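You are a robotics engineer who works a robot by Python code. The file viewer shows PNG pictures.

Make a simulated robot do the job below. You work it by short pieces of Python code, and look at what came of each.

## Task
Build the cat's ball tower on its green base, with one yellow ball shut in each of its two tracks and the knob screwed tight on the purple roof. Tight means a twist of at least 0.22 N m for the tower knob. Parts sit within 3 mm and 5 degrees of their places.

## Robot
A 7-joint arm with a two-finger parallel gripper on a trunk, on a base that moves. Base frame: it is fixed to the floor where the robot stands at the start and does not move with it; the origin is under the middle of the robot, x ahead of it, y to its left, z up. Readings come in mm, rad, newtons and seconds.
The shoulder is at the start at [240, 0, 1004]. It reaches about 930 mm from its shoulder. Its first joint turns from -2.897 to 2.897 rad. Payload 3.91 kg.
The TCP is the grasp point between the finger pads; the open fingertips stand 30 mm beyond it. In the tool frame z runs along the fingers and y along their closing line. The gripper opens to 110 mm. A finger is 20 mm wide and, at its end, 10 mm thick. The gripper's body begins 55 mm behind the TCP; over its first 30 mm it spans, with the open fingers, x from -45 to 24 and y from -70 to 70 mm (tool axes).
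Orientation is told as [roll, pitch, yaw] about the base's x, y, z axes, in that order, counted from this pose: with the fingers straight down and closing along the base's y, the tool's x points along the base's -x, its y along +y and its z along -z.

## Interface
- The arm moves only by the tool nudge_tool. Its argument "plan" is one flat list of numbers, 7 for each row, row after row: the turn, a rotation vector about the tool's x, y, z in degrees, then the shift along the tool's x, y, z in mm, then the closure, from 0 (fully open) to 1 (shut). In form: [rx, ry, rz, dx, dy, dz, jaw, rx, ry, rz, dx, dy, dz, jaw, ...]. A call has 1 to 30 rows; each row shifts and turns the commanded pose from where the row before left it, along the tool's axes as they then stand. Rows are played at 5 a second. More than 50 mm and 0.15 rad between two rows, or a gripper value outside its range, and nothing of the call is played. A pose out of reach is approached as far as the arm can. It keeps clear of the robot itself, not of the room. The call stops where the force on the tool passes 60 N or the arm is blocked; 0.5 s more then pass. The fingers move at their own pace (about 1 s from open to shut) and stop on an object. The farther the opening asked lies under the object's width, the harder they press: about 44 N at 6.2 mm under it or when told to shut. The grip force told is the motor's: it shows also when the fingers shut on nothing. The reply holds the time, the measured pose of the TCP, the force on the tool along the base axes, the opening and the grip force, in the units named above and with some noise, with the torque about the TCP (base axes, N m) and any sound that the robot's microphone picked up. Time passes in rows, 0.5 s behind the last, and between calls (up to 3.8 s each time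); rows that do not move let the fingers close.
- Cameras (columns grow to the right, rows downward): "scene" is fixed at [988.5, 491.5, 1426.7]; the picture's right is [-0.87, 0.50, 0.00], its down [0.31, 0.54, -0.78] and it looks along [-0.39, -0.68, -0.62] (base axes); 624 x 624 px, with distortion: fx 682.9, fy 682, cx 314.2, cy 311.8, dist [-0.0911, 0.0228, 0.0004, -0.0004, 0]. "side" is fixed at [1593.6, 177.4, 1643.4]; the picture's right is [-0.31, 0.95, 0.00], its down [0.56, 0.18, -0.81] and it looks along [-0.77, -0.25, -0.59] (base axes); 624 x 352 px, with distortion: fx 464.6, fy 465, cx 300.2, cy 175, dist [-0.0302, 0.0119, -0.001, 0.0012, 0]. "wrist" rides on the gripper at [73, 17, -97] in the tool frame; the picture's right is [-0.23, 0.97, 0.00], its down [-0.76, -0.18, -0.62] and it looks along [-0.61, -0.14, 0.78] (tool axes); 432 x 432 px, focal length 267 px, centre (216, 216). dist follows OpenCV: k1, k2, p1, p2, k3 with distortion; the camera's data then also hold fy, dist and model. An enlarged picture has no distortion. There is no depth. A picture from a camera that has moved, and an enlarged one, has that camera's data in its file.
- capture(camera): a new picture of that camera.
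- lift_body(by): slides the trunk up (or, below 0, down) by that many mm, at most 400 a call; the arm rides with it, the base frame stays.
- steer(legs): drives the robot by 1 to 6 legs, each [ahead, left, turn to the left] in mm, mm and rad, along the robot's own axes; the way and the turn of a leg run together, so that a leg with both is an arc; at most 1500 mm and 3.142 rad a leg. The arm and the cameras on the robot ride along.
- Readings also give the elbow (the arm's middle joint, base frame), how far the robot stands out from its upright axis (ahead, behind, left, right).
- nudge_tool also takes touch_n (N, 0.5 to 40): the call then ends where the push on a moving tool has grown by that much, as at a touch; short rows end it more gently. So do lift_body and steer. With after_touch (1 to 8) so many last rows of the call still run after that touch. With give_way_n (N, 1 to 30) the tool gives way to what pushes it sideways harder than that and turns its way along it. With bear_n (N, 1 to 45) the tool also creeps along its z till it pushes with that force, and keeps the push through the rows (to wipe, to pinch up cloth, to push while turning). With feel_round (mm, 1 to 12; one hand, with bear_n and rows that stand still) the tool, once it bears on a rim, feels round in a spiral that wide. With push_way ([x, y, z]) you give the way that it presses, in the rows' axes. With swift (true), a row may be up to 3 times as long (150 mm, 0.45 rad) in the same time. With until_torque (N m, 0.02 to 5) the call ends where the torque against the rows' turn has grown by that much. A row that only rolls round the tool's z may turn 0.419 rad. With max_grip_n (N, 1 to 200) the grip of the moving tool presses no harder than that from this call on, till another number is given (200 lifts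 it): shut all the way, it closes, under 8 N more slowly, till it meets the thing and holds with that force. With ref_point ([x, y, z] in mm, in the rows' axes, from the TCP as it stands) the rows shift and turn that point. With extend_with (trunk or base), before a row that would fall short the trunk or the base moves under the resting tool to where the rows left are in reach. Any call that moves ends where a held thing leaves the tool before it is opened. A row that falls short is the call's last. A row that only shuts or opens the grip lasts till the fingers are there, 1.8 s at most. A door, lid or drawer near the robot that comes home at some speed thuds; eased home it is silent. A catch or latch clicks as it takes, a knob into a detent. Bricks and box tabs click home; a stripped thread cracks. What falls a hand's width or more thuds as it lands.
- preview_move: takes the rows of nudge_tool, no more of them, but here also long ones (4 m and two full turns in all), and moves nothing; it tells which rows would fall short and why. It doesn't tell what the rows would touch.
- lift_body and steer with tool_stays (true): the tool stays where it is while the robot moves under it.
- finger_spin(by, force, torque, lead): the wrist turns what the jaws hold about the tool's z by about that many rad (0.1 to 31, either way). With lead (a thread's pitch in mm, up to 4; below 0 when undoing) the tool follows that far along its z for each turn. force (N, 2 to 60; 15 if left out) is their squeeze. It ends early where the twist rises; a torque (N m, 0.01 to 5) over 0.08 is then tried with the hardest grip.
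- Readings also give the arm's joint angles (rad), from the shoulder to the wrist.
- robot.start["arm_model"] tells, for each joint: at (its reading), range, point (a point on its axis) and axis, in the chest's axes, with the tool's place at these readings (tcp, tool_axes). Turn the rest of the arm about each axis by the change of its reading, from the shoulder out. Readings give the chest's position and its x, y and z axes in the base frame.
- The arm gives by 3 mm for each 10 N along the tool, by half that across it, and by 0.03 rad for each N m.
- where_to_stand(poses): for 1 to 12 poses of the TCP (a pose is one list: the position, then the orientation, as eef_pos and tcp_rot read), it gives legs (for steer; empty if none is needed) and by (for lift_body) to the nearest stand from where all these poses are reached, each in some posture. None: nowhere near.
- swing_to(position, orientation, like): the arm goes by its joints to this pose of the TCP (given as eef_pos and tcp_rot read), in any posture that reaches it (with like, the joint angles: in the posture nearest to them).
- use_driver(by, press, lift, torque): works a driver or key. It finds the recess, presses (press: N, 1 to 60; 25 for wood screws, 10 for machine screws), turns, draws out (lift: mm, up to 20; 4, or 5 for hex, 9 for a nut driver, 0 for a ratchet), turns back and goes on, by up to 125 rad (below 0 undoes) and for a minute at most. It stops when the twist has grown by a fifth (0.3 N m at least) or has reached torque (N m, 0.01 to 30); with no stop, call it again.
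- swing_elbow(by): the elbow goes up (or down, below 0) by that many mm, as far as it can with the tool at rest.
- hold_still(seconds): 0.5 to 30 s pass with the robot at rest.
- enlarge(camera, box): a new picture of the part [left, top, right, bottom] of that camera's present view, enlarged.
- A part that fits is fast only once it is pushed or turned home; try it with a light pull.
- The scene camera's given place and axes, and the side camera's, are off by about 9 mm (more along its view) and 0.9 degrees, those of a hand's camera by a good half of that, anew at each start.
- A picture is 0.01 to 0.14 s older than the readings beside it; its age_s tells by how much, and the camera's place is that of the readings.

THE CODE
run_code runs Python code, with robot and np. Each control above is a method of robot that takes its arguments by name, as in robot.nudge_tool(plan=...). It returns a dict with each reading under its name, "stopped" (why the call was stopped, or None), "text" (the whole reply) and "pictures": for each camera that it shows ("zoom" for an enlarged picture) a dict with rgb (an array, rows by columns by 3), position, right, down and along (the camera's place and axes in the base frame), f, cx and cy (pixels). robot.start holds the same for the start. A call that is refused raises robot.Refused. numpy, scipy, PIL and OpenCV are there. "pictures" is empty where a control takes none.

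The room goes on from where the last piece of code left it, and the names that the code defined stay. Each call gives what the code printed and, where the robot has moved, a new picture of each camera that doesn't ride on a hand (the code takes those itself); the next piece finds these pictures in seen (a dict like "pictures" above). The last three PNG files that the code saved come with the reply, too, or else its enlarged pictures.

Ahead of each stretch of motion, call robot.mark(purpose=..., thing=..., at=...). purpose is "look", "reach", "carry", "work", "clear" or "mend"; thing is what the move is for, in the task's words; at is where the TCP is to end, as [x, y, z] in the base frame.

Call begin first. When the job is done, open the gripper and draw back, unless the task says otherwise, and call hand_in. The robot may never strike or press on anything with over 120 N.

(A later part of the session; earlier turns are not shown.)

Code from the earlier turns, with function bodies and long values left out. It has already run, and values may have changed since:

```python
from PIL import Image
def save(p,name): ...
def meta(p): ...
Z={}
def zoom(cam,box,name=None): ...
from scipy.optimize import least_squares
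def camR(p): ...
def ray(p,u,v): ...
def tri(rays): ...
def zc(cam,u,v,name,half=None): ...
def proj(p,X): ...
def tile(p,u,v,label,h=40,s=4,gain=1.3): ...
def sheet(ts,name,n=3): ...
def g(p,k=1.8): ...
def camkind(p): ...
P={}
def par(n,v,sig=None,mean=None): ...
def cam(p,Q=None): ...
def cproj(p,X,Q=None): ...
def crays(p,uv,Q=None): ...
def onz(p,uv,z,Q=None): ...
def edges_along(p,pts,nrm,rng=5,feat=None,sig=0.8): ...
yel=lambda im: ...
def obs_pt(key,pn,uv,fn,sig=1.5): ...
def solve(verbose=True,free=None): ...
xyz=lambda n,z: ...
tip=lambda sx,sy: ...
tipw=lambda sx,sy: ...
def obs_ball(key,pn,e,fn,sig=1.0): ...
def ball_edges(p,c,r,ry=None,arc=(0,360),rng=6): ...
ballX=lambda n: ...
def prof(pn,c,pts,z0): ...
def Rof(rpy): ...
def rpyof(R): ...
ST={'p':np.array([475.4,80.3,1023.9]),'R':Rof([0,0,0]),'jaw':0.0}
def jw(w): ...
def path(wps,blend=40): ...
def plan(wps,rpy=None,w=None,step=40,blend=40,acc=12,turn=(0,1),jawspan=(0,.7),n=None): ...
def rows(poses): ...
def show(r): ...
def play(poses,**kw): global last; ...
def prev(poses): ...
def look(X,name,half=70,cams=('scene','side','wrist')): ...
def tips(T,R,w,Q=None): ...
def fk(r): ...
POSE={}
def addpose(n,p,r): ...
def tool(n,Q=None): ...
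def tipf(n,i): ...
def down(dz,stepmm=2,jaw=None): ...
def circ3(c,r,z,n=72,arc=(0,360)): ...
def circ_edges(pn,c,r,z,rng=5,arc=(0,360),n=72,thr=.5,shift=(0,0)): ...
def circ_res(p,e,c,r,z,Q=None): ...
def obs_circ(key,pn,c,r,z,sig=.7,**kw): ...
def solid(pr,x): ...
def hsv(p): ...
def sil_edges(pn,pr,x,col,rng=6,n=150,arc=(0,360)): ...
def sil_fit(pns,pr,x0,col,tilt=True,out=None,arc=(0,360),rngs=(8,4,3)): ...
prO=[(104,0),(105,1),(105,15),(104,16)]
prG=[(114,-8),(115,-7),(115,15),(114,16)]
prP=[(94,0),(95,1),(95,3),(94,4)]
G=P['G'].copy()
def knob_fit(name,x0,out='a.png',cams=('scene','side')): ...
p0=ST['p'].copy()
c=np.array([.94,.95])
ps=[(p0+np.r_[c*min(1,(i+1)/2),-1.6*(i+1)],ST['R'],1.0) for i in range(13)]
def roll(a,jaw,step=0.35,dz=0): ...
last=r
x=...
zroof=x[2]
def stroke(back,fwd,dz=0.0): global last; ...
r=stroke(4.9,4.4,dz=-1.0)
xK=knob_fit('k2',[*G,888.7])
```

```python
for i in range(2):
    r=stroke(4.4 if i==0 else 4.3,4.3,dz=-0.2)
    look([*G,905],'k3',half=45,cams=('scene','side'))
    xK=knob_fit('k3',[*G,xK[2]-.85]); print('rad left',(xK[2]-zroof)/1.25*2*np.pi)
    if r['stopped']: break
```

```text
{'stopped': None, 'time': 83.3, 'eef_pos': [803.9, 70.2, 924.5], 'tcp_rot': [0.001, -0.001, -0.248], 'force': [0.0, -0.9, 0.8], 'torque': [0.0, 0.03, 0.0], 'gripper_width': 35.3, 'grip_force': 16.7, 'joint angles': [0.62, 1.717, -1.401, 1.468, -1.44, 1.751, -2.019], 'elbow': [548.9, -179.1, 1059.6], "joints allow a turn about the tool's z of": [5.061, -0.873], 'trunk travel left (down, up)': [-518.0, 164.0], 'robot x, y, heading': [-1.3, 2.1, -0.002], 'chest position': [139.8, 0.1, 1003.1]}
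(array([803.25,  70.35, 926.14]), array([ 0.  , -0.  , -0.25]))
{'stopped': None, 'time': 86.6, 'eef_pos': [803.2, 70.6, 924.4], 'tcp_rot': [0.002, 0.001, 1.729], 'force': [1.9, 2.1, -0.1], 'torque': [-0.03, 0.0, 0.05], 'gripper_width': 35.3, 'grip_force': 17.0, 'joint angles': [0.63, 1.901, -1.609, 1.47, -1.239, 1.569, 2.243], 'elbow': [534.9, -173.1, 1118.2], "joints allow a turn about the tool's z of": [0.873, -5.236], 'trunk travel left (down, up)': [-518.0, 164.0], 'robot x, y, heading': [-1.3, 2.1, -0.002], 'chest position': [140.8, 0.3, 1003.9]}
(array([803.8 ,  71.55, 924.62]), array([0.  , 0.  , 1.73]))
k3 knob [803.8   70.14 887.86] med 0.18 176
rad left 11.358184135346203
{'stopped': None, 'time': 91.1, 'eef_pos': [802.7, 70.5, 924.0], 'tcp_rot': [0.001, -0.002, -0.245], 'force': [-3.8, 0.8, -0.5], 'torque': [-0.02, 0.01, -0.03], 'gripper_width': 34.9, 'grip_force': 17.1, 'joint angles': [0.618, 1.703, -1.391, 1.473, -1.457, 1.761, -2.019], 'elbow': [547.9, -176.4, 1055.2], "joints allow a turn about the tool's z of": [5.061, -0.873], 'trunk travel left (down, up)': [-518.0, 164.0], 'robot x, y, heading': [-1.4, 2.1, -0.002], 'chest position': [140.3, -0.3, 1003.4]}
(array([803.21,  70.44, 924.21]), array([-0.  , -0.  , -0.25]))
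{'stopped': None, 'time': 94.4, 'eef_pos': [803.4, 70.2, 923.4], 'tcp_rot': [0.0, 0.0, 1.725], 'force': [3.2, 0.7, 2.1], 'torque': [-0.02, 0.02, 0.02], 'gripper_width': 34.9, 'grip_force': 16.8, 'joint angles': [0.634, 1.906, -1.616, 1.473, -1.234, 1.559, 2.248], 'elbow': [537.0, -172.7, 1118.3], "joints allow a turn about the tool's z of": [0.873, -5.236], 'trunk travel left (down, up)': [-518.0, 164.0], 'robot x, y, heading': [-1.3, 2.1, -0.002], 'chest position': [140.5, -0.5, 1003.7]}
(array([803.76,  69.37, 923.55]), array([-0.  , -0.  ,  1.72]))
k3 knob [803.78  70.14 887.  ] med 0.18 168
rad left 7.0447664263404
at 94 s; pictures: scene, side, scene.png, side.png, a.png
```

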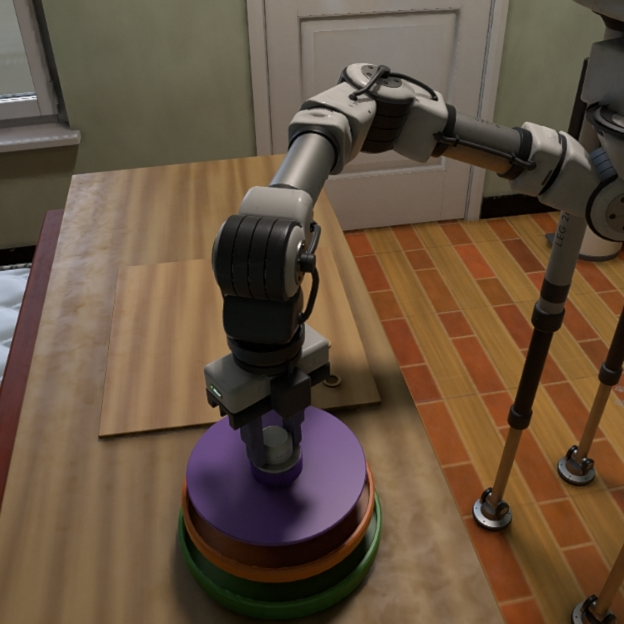

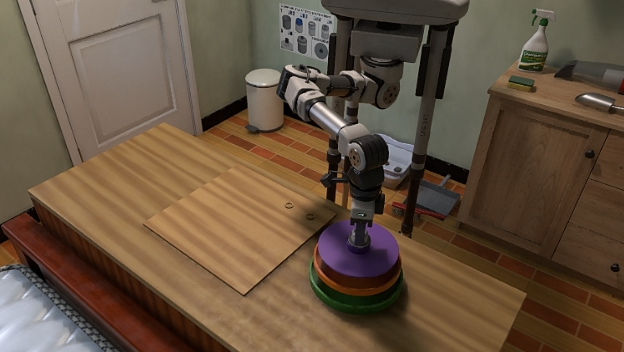

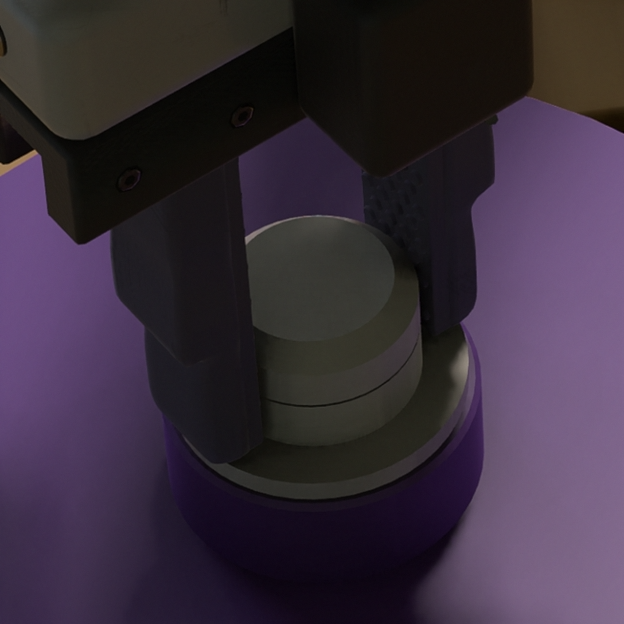

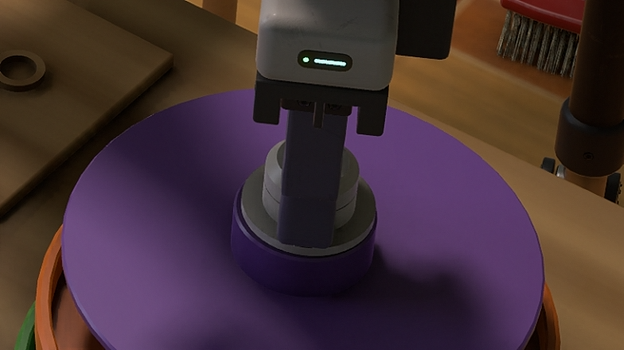

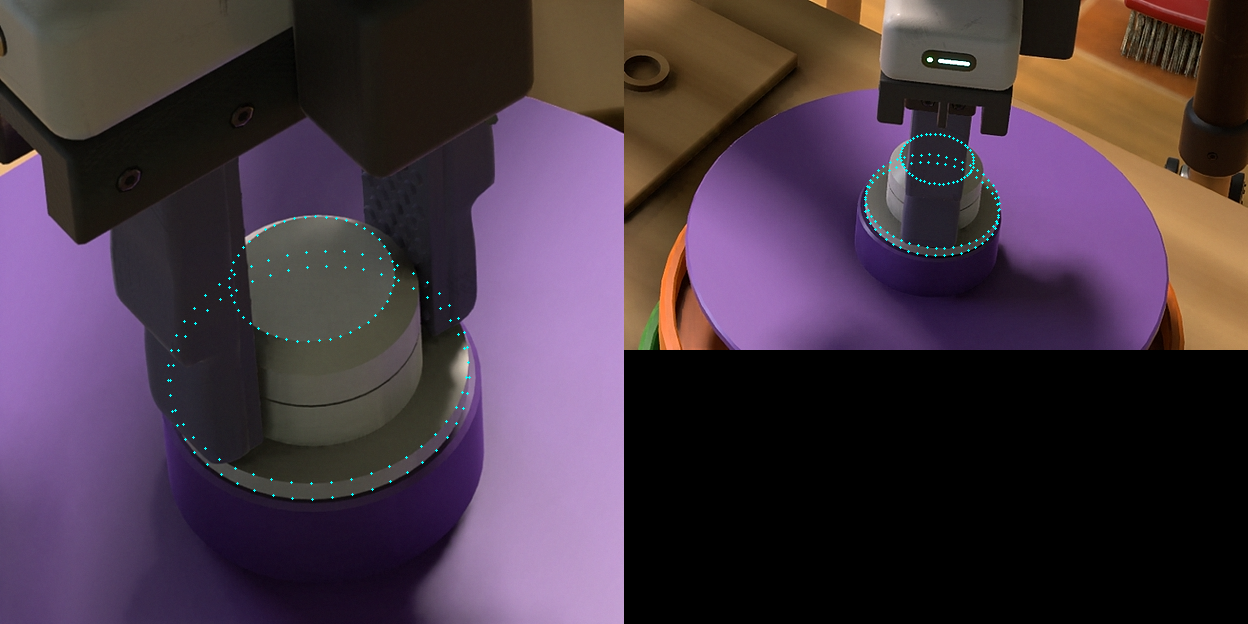

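```python
o=jw(46); L=1.25/2/np.pi
r=robot.nudge_tool(plan=[0,0,0,0,0,0,o]+roll(-4.3,o,0.41,-0.8)+[0,0,0,0,0,0,1.0],max_grip_n=20); show(r)
assert not r['stopped']
r=robot.nudge_tool(plan=roll(2.7,1.0,0.31,2.7*L)+roll(1.6,1.0,0.18,1.6*L),until_torque=0.13); last=r; show(r); print(fk(r))
look([*G,905],'k4',half=45,cams=('scene','side'))
xK=knob_fit('k4',[*G,xK[2]-.85]); print('rad left',(xK[2]-zroof)/L)
```

```text
{'stopped': None, 'time': 98.9, 'eef_pos': [803.3, 71.1, 922.3], 'tcp_rot': [0.003, -0.005, -0.251], 'force': [0.2, 0.3, -0.1], 'torque': [0.02, -0.02, -0.01], 'gripper_width': 34.5, 'grip_force': 17.2, 'joint angles': [0.623, 1.712, -1.403, 1.475, -1.445, 1.745, -2.016], 'elbow': [550.4, -178.0, 1058.8], "joints allow a turn about the tool's z of": [5.061, -0.873], 'trunk travel left (down, up)': [-518.0, 164.0], 'robot x, y, heading': [-1.3, 2.1, -0.002], 'chest position': [140.5, -0.4, 1003.7]}
{'stopped': None, 'time': 102.9, 'eef_pos': [803.5, 70.3, 922.2], 'tcp_rot': [0.004, -0.002, 1.73], 'force': [-0.7, -0.6, 1.2], 'torque': [0.0, 0.02, 0.02], 'gripper_width': 34.7, 'grip_force': 16.8, 'joint angles': [0.632, 1.895, -1.607, 1.47, -1.241, 1.569, 2.243], 'elbow': [537.9, -171.9, 1118.5], "joints allow a turn about the tool's z of": [0.873, -5.236], 'trunk travel left (down, up)': [-518.0, 164.0], 'robot x, y, heading': [-1.3, 2.1, -0.002], 'chest position': [140.4, -0.4, 1003.9]}
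(array([803.5 ,  70.22, 922.88]), array([ 0.  , -0.  ,  1.73]))
k4 knob [803.77  70.13 886.17] med 0.12 174
rad left 2.8587842973774475
at 103 s; pictures: scene, side, scene.png, side.png, a.png
```

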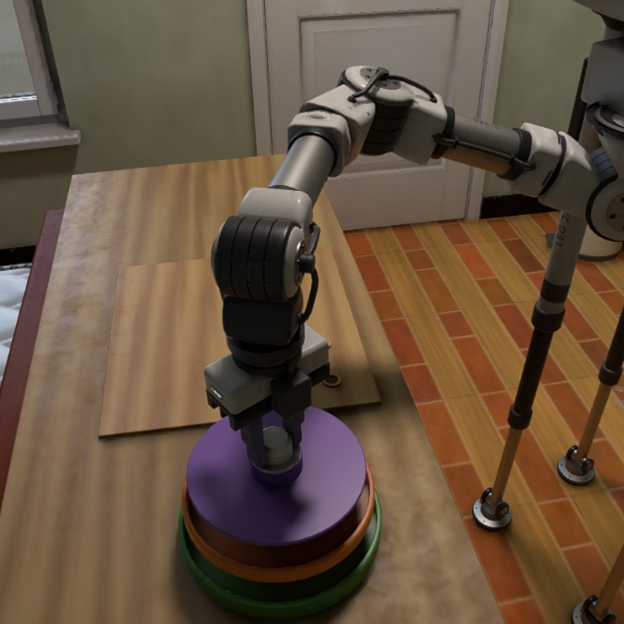

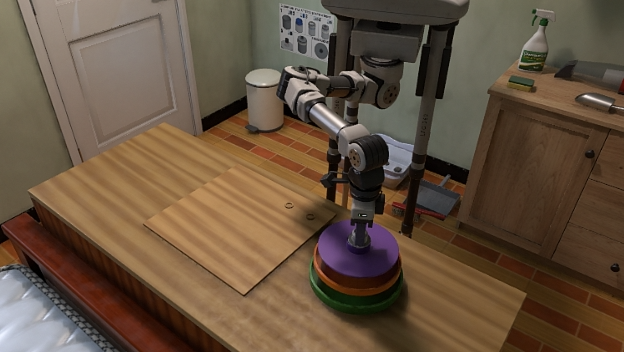

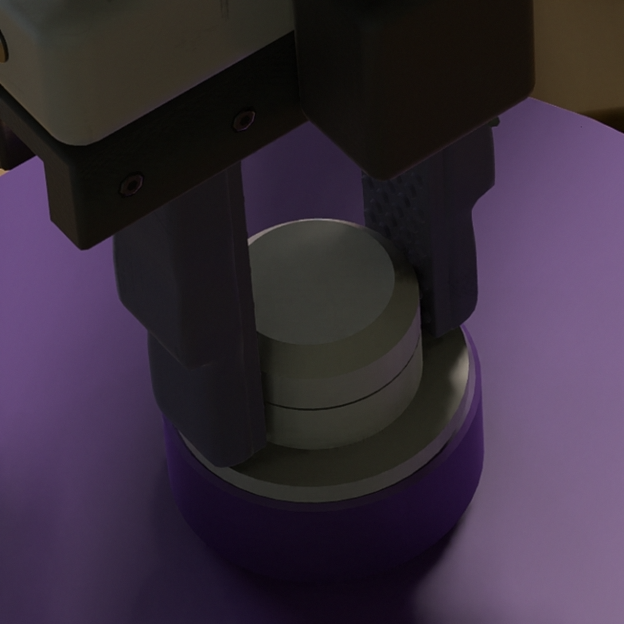

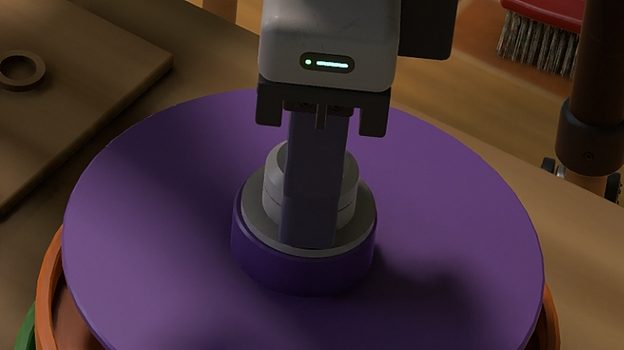

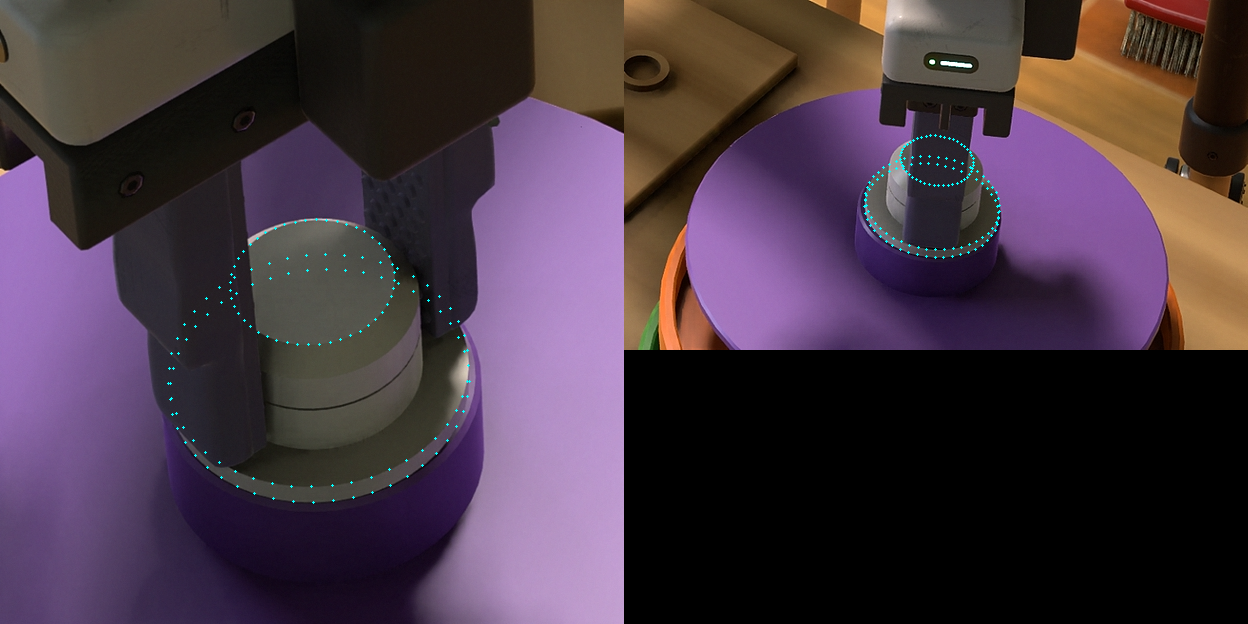

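```python
look([*G,830],'pre',half=135,cams=('scene','side'))
r=robot.nudge_tool(plan=[0,0,0,0,0,0,o]+roll(-4.3,o,0.41,-0.5)+[0,0,0,0,0,0,1.0],max_grip_n=40); show(r)
assert not r['stopped']
r=robot.nudge_tool(plan=roll(1.4,1.0,0.24,1.4*L)+roll(2.6,1.0,0.11,2.6*L),until_torque=0.13); last=r; show(r); print(fk(r))
look([*G,905],'k5',half=45,cams=('scene','side'))
xK=knob_fit('k5',[*G,xK[2]-.6]); print('rad left',(xK[2]-zroof)/L)
```

```text
{'stopped': None, 'time': 106.6, 'eef_pos': [803.4, 71.2, 922.1], 'tcp_rot': [0.002, -0.005, -0.253], 'force': [0.0, 0.0, -0.4], 'torque': [0.01, 0.04, 0.01], 'gripper_width': 34.5, 'grip_force': 44.2, 'joint angles': [0.623, 1.709, -1.403, 1.477, -1.449, 1.745, -2.012], 'elbow': [551.0, -179.2, 1058.9], "joints allow a turn about the tool's z of": [5.061, -0.873], 'trunk travel left (down, up)': [-518.0, 164.0], 'robot x, y, heading': [-1.3, 2.1, -0.002], 'chest position': [140.5, -0.4, 1003.9]}
{'stopped': 'stopped in row 17: the torque grew by the amount asked; the commanded pose is now the measured one', 'time': 110.3, 'eef_pos': [803.5, 71.3, 921.6], 'tcp_rot': [-0.001, -0.004, -2.602], 'force': [0.0, -0.7, -0.1], 'torque': [0.11, 0.03, -0.17], 'gripper_width': 34.5, 'grip_force': 43.8, 'joint angles': [0.628, 1.784, -1.487, 1.471, -1.365, 1.676, 0.321], 'elbow': [543.7, -179.1, 1081.7], "joints allow a turn about the tool's z of": [2.793, -3.316], 'trunk travel left (down, up)': [-518.0, 164.0], 'robot x, y, heading': [-1.3, 2.1, -0.002], 'chest position': [140.5, -0.4, 1003.9], 'stopped in row 17': 'the torque grew by the amount asked; the commanded pose is now the measured one'}
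(array([803.6 ,  70.35, 921.94]), array([-0. , -0. , -2.6]))
k5 knob [803.76  70.12 885.66] med 0.16 138
rad left 0.31893352313055034
at 110 s; pictures: scene, side, scene.png, side.png, a.png
```

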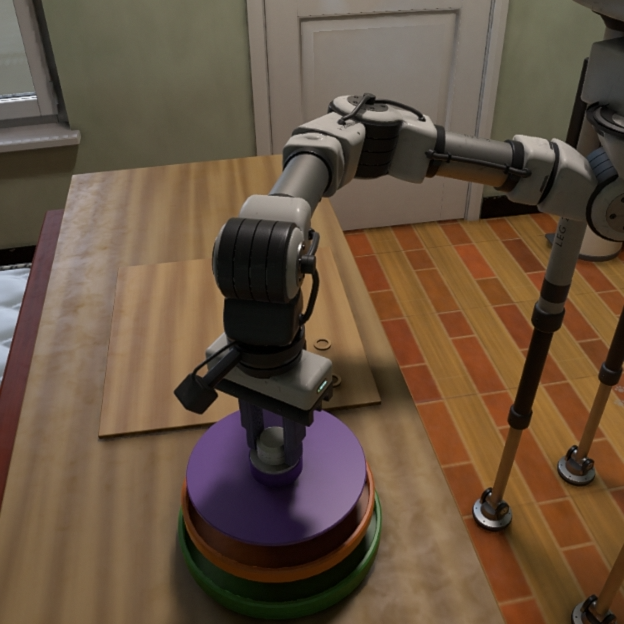

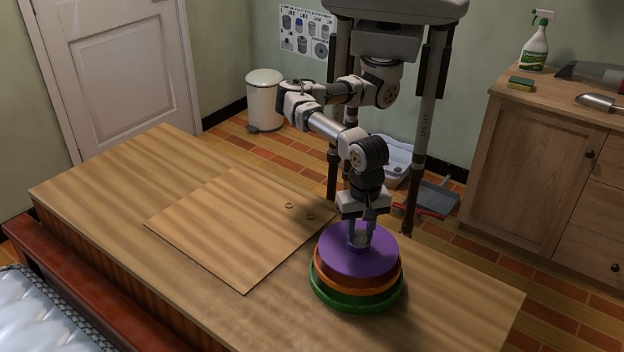

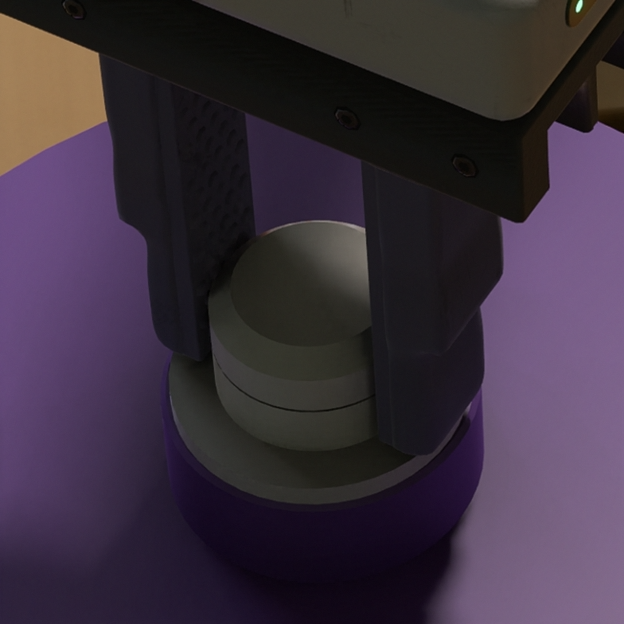

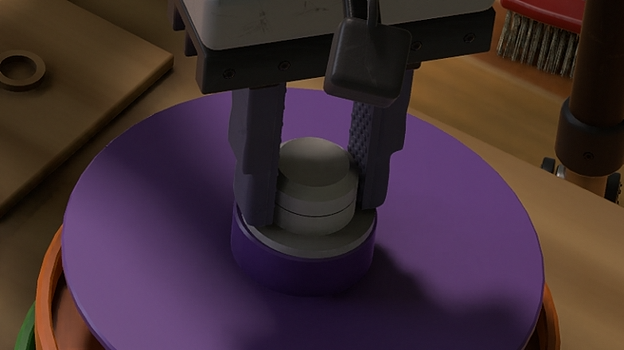

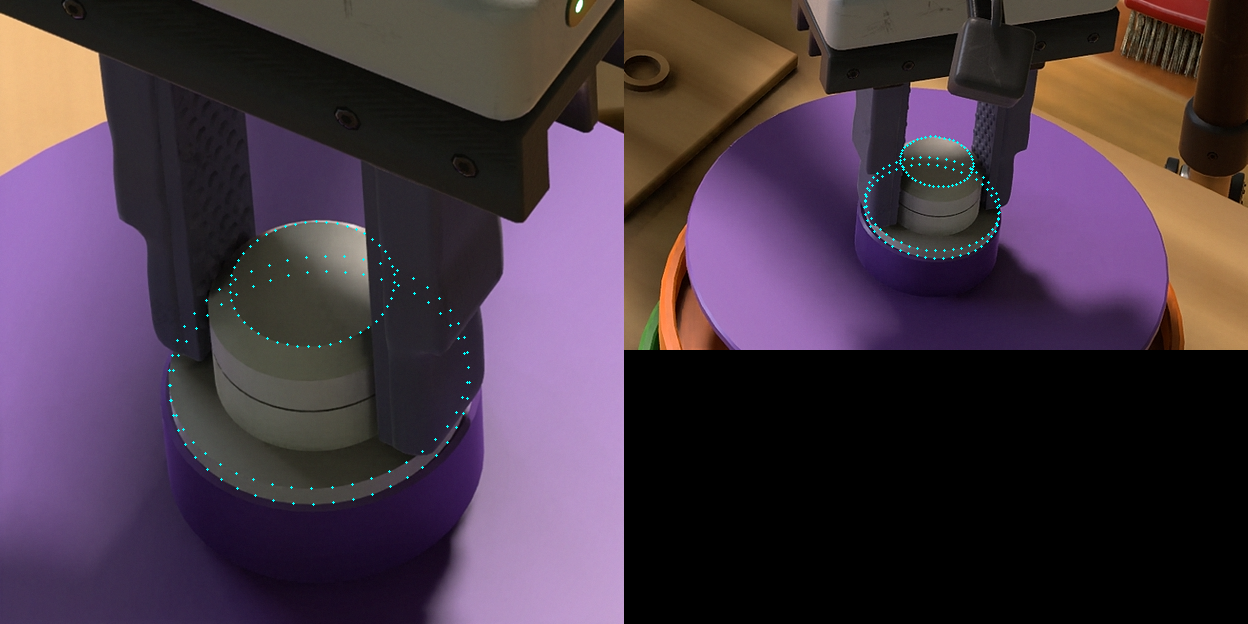

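```python
r=robot.nudge_tool(plan=roll(0.08,1.0,0.02),until_torque=0.58); last=r; show(r)
```

```text
{'stopped': None, 'time': 111.3, 'eef_pos': [803.5, 71.3, 921.6], 'tcp_rot': [0.0, -0.002, -2.668], 'force': [2.6, -0.5, 0.7], 'torque': [-0.04, 0.05, 0.25], 'gripper_width': 34.5, 'grip_force': 44.2, 'joint angles': [0.628, 1.787, -1.491, 1.471, -1.361, 1.672, 0.387], 'elbow': [544.9, -180.7, 1085.1], "joints allow a turn about the tool's z of": [2.618, -3.316], 'trunk travel left (down, up)': [-518.0, 164.0], 'robot x, y, heading': [-1.2, 2.1, -0.002], 'chest position': [140.7, -0.5, 1003.8]}
at 111 s; pictures: scene, side
```

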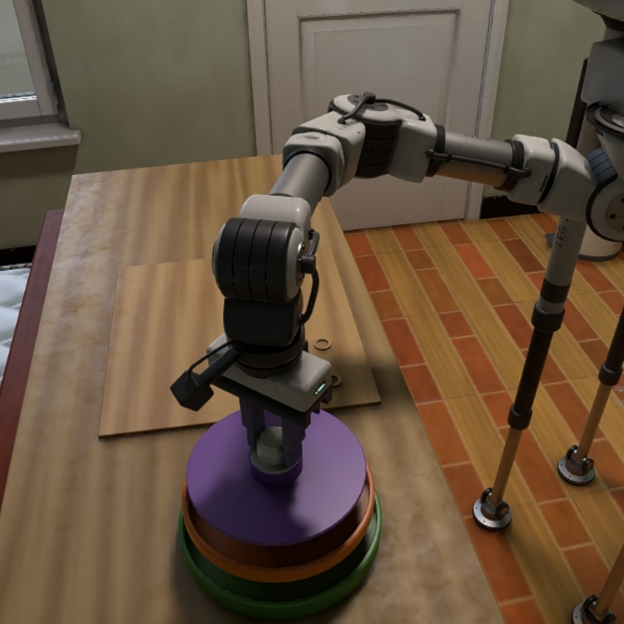

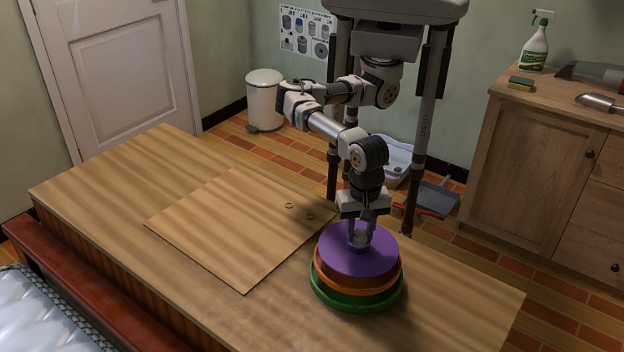

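```python
r=robot.nudge_tool(plan=roll(0.10,1.0,0.02),until_torque=0.22); last=r; show(r)
look([*G,830],'post',half=135,cams=('scene','side'))
a=Z['pre_scene']['rgb'].astype(float); b=Z['post_scene']['rgb'].astype(float)
Image.fromarray(np.hstack([g(Z['pre_scene'],1.5),g(Z['post_scene'],1.5)])).save('a.png')
```

```text
{'stopped': None, 'time': 112.9, 'eef_pos': [803.3, 71.2, 921.6], 'tcp_rot': [0.0, 0.002, -2.761], 'force': [3.2, -2.9, 0.8], 'torque': [0.02, -0.03, 0.4], 'gripper_width': 34.5, 'grip_force': 44.6, 'joint angles': [0.632, 1.792, -1.496, 1.475, -1.356, 1.663, 0.482], 'elbow': [543.8, -177.7, 1083.6], "joints allow a turn about the tool's z of": [2.618, -3.491], 'trunk travel left (down, up)': [-518.0, 164.0], 'robot x, y, heading': [-1.3, 2.1, -0.002], 'chest position': [140.6, -0.5, 1003.8]}
at 113 s; pictures: scene, side, scene.png, side.png, a.png
```

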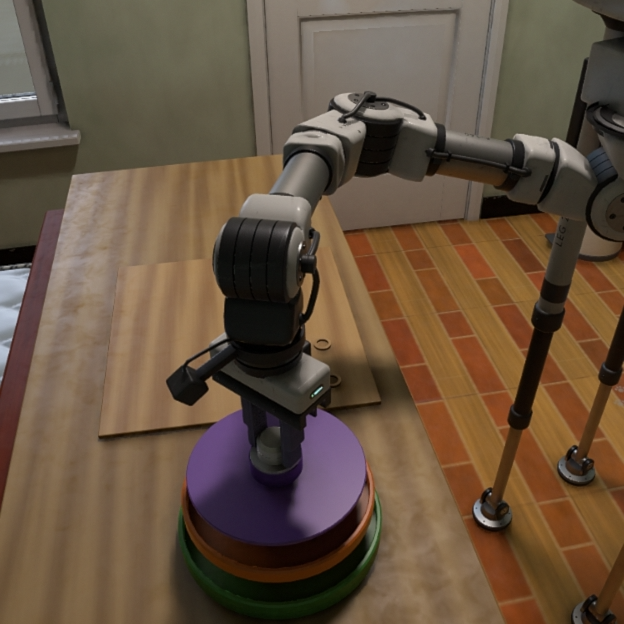

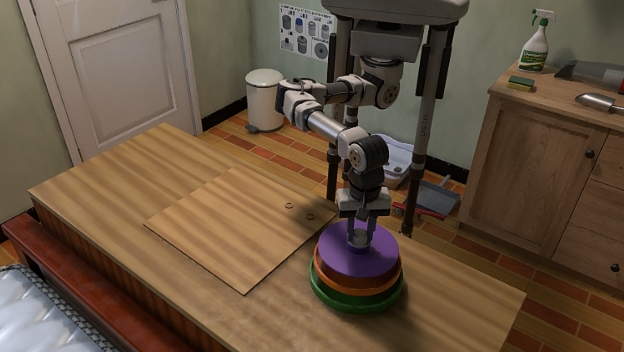

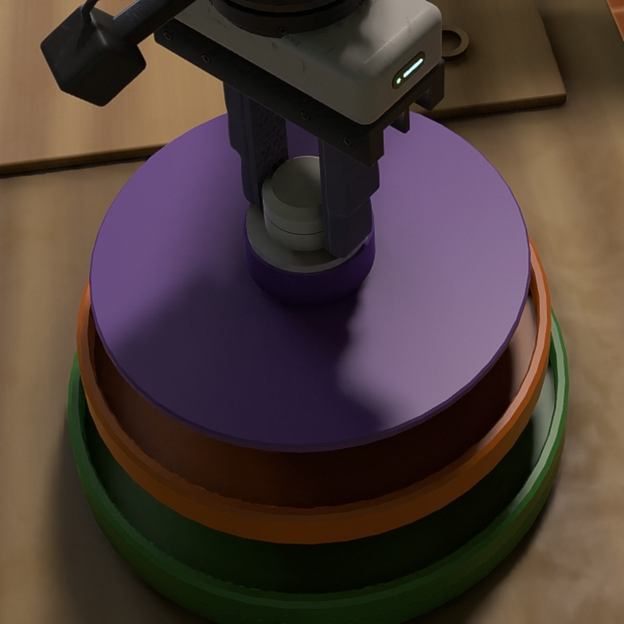

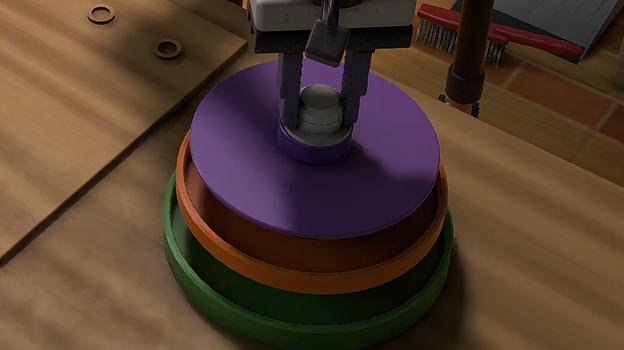

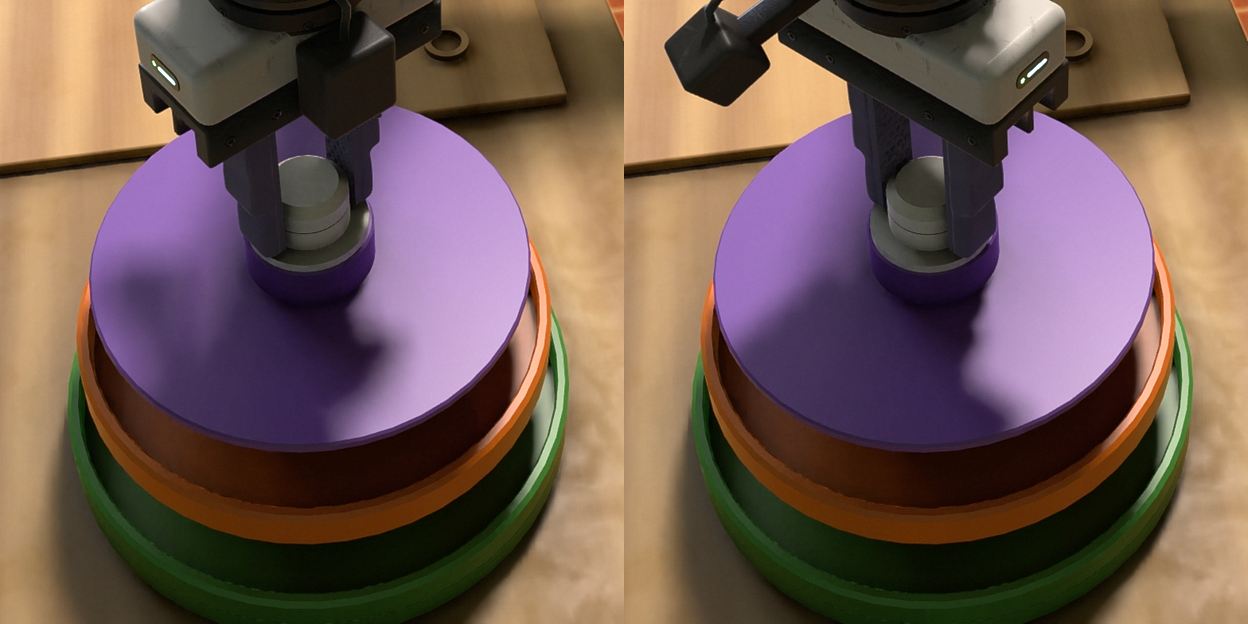

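```python
ST['p']=np.array(last['eef_pos'],float); ST['R']=Rof([0,0,last['tcp_rot'][2]-0.012]); p0=ST['p'].copy()
end=[635.,110.,1015.]
robot.mark(purpose='clear',thing='tower knob',at=end)
r=play([(p0,ST['R'],jw(60))])
ps=plan([[p0[0],p0[1],1000],end],rpy=[0,0,-0.9],w=110,blend=45,turn=(.12,1),step=30,acc=10,n=22)
print(np.abs(np.array(rows(ps)).reshape(-1,7)).max(0))
r=play(ps)
look([*G,830],'fin',half=140)
xP=sil_fit(['fin_scene','fin_side'],prP,[*P['G'],861,0,0],'P')
xO=sil_fit(['fin_scene','fin_side'],prO,[*P['G'],814,0,0],'O')
xG=sil_fit(['fin_scene','fin_side'],prG,[*P['G'],768,0,0],'G',tilt=False)
look([*G,900],'kf',half=45,cams=('scene','side')); knob_fit('kf',[*G,885.6],out=None)
look([735,78,825],'finb',half=100,cams=('wrist',));
```

```text
{'stopped': None, 'time': 113.7, 'eef_pos': [802.2, 70.3, 920.0], 'tcp_rot': [0.001, 0.002, -2.781], 'force': [0.4, 0.0, -0.1], 'mean force': [1.24, -0.62, 0.15], 'torque': [0.01, 0.0, 0.02], 'gripper_width': 59.4, 'grip_force': 0.2, 'joint angles': [0.634, 1.794, -1.496, 1.48, -1.356, 1.662, 0.504], 'elbow': [541.3, -180.5, 1085.4], "joints allow a turn about the tool's z of": [2.618, -3.491], 'trunk travel left (down, up)': [-518.0, 164.0], 'robot x, y, heading': [-1.3, 2.1, -0.002], 'chest position': [140.5, -0.4, 1003.8]}
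cmd [803.3  71.2 921.6] err [-1.1 -0.9 -1.6] rot err mrad [-0.22 -2.23 -8.  ]
[ 0.    0.    7.65  6.72 14.77 14.21  0.  ]
{'stopped': None, 'time': 118.4, 'eef_pos': [635.6, 110.0, 1015.8], 'tcp_rot': [-0.004, 0.003, -0.901], 'force': [0.4, 0.4, -0.1], 'torque': [-0.02, -0.03, 0.02], 'gripper_width': 110.0, 'grip_force': 0.1, 'joint angles': [0.768, 1.871, -1.18, 1.941, -1.136, 1.806, -0.953], 'elbow': [508.7, -213.1, 1122.8], "joints allow a turn about the tool's z of": [4.014, -2.094], 'trunk travel left (down, up)': [-518.0, 164.0], 'robot x, y, heading': [-1.3, 2.1, -0.002], 'chest position': [140.4, -0.4, 1003.9]}
cmd [ 635.  110. 1015.] err [0.6 0.  0.8] rot err mrad [-0.13  5.   -0.99]
{'position': array([ 604.5,  178.3, 1112.9]), 'right': array([ 0.91,  0.42, -0.  ]), 'down': array([ 0.33, -0.71,  0.62]), 'along': array([ 0.26, -0.56, -0.78]), 'f': 267.3, 'cx': 216.0, 'cy': 216.0, 'age_s': 0.029, 'kind': 'wrist', 'R0': array([[ 0.91,  0.42, -0.  ],
       [ 0.33, -0.71,  0.62],
       [ 0.26, -0.56, -0.78]]), 'pose': 'fin'}
['fin_scene', 'fin_side'] x [803.13  69.32 860.83  -2.57   2.49  -0.22] med 0.27 [117, 143]
['fin_scene', 'fin_side'] x [803.21  69.79 813.98  -9.89   5.01  -0.14] med 0.2 [70, 95]
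['fin_scene', 'fin_side'] x [803.62  70.18 767.58  -0.     0.    -0.06] med 0.24 [34, 68]
kf knob [803.76  70.15 885.63] med 0.09 166
{'position': array([ 604.5,  178.3, 1112.9]), 'right': array([ 0.91,  0.42, -0.  ]), 'down': array([ 0.33, -0.71,  0.62]), 'along': array([ 0.26, -0.56, -0.78]), 'f': 267.3, 'cx': 216.0, 'cy': 216.0, 'age_s': 0.029, 'kind': 'wrist', 'R0': array([[ 0.91,  0.42, -0.  ],
       [ 0.33, -0.71,  0.62],
       [ 0.26, -0.56, -0.78]]), 'pose': 'finb'}
at 118 s; pictures: scene, side, scene.png, side.png, wrist.png
```

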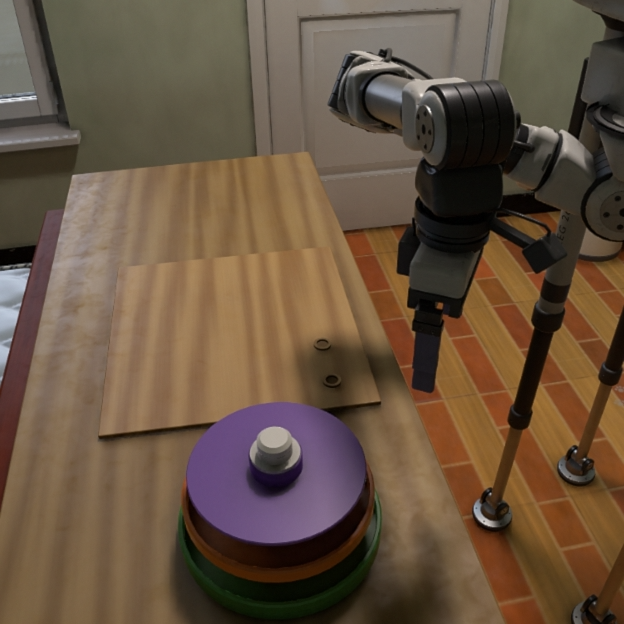

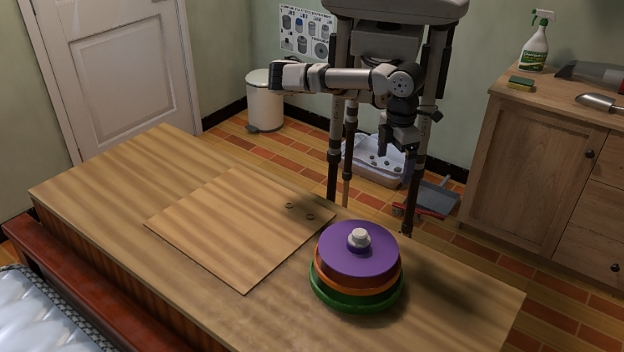

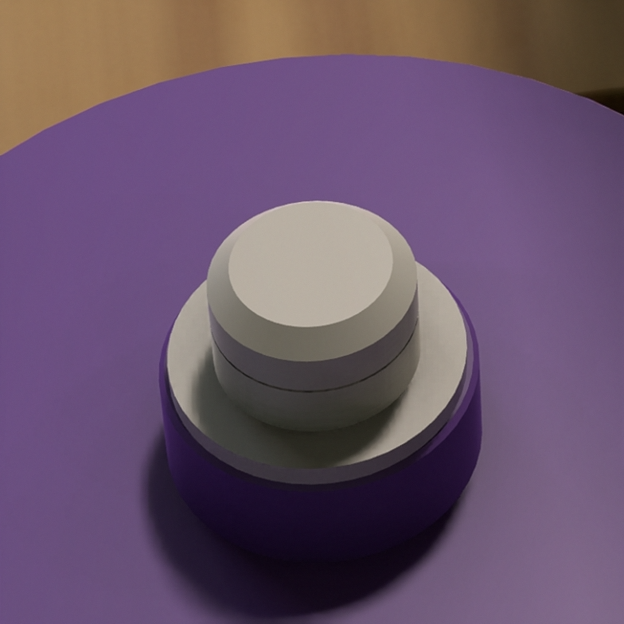

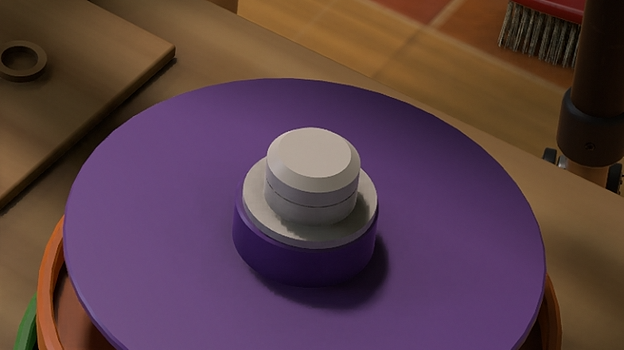

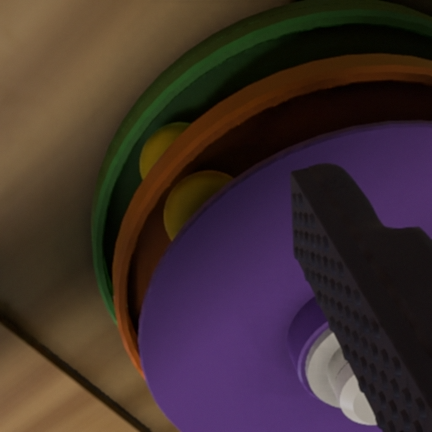

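Request:
hand_in()

```text
Handed in.
```

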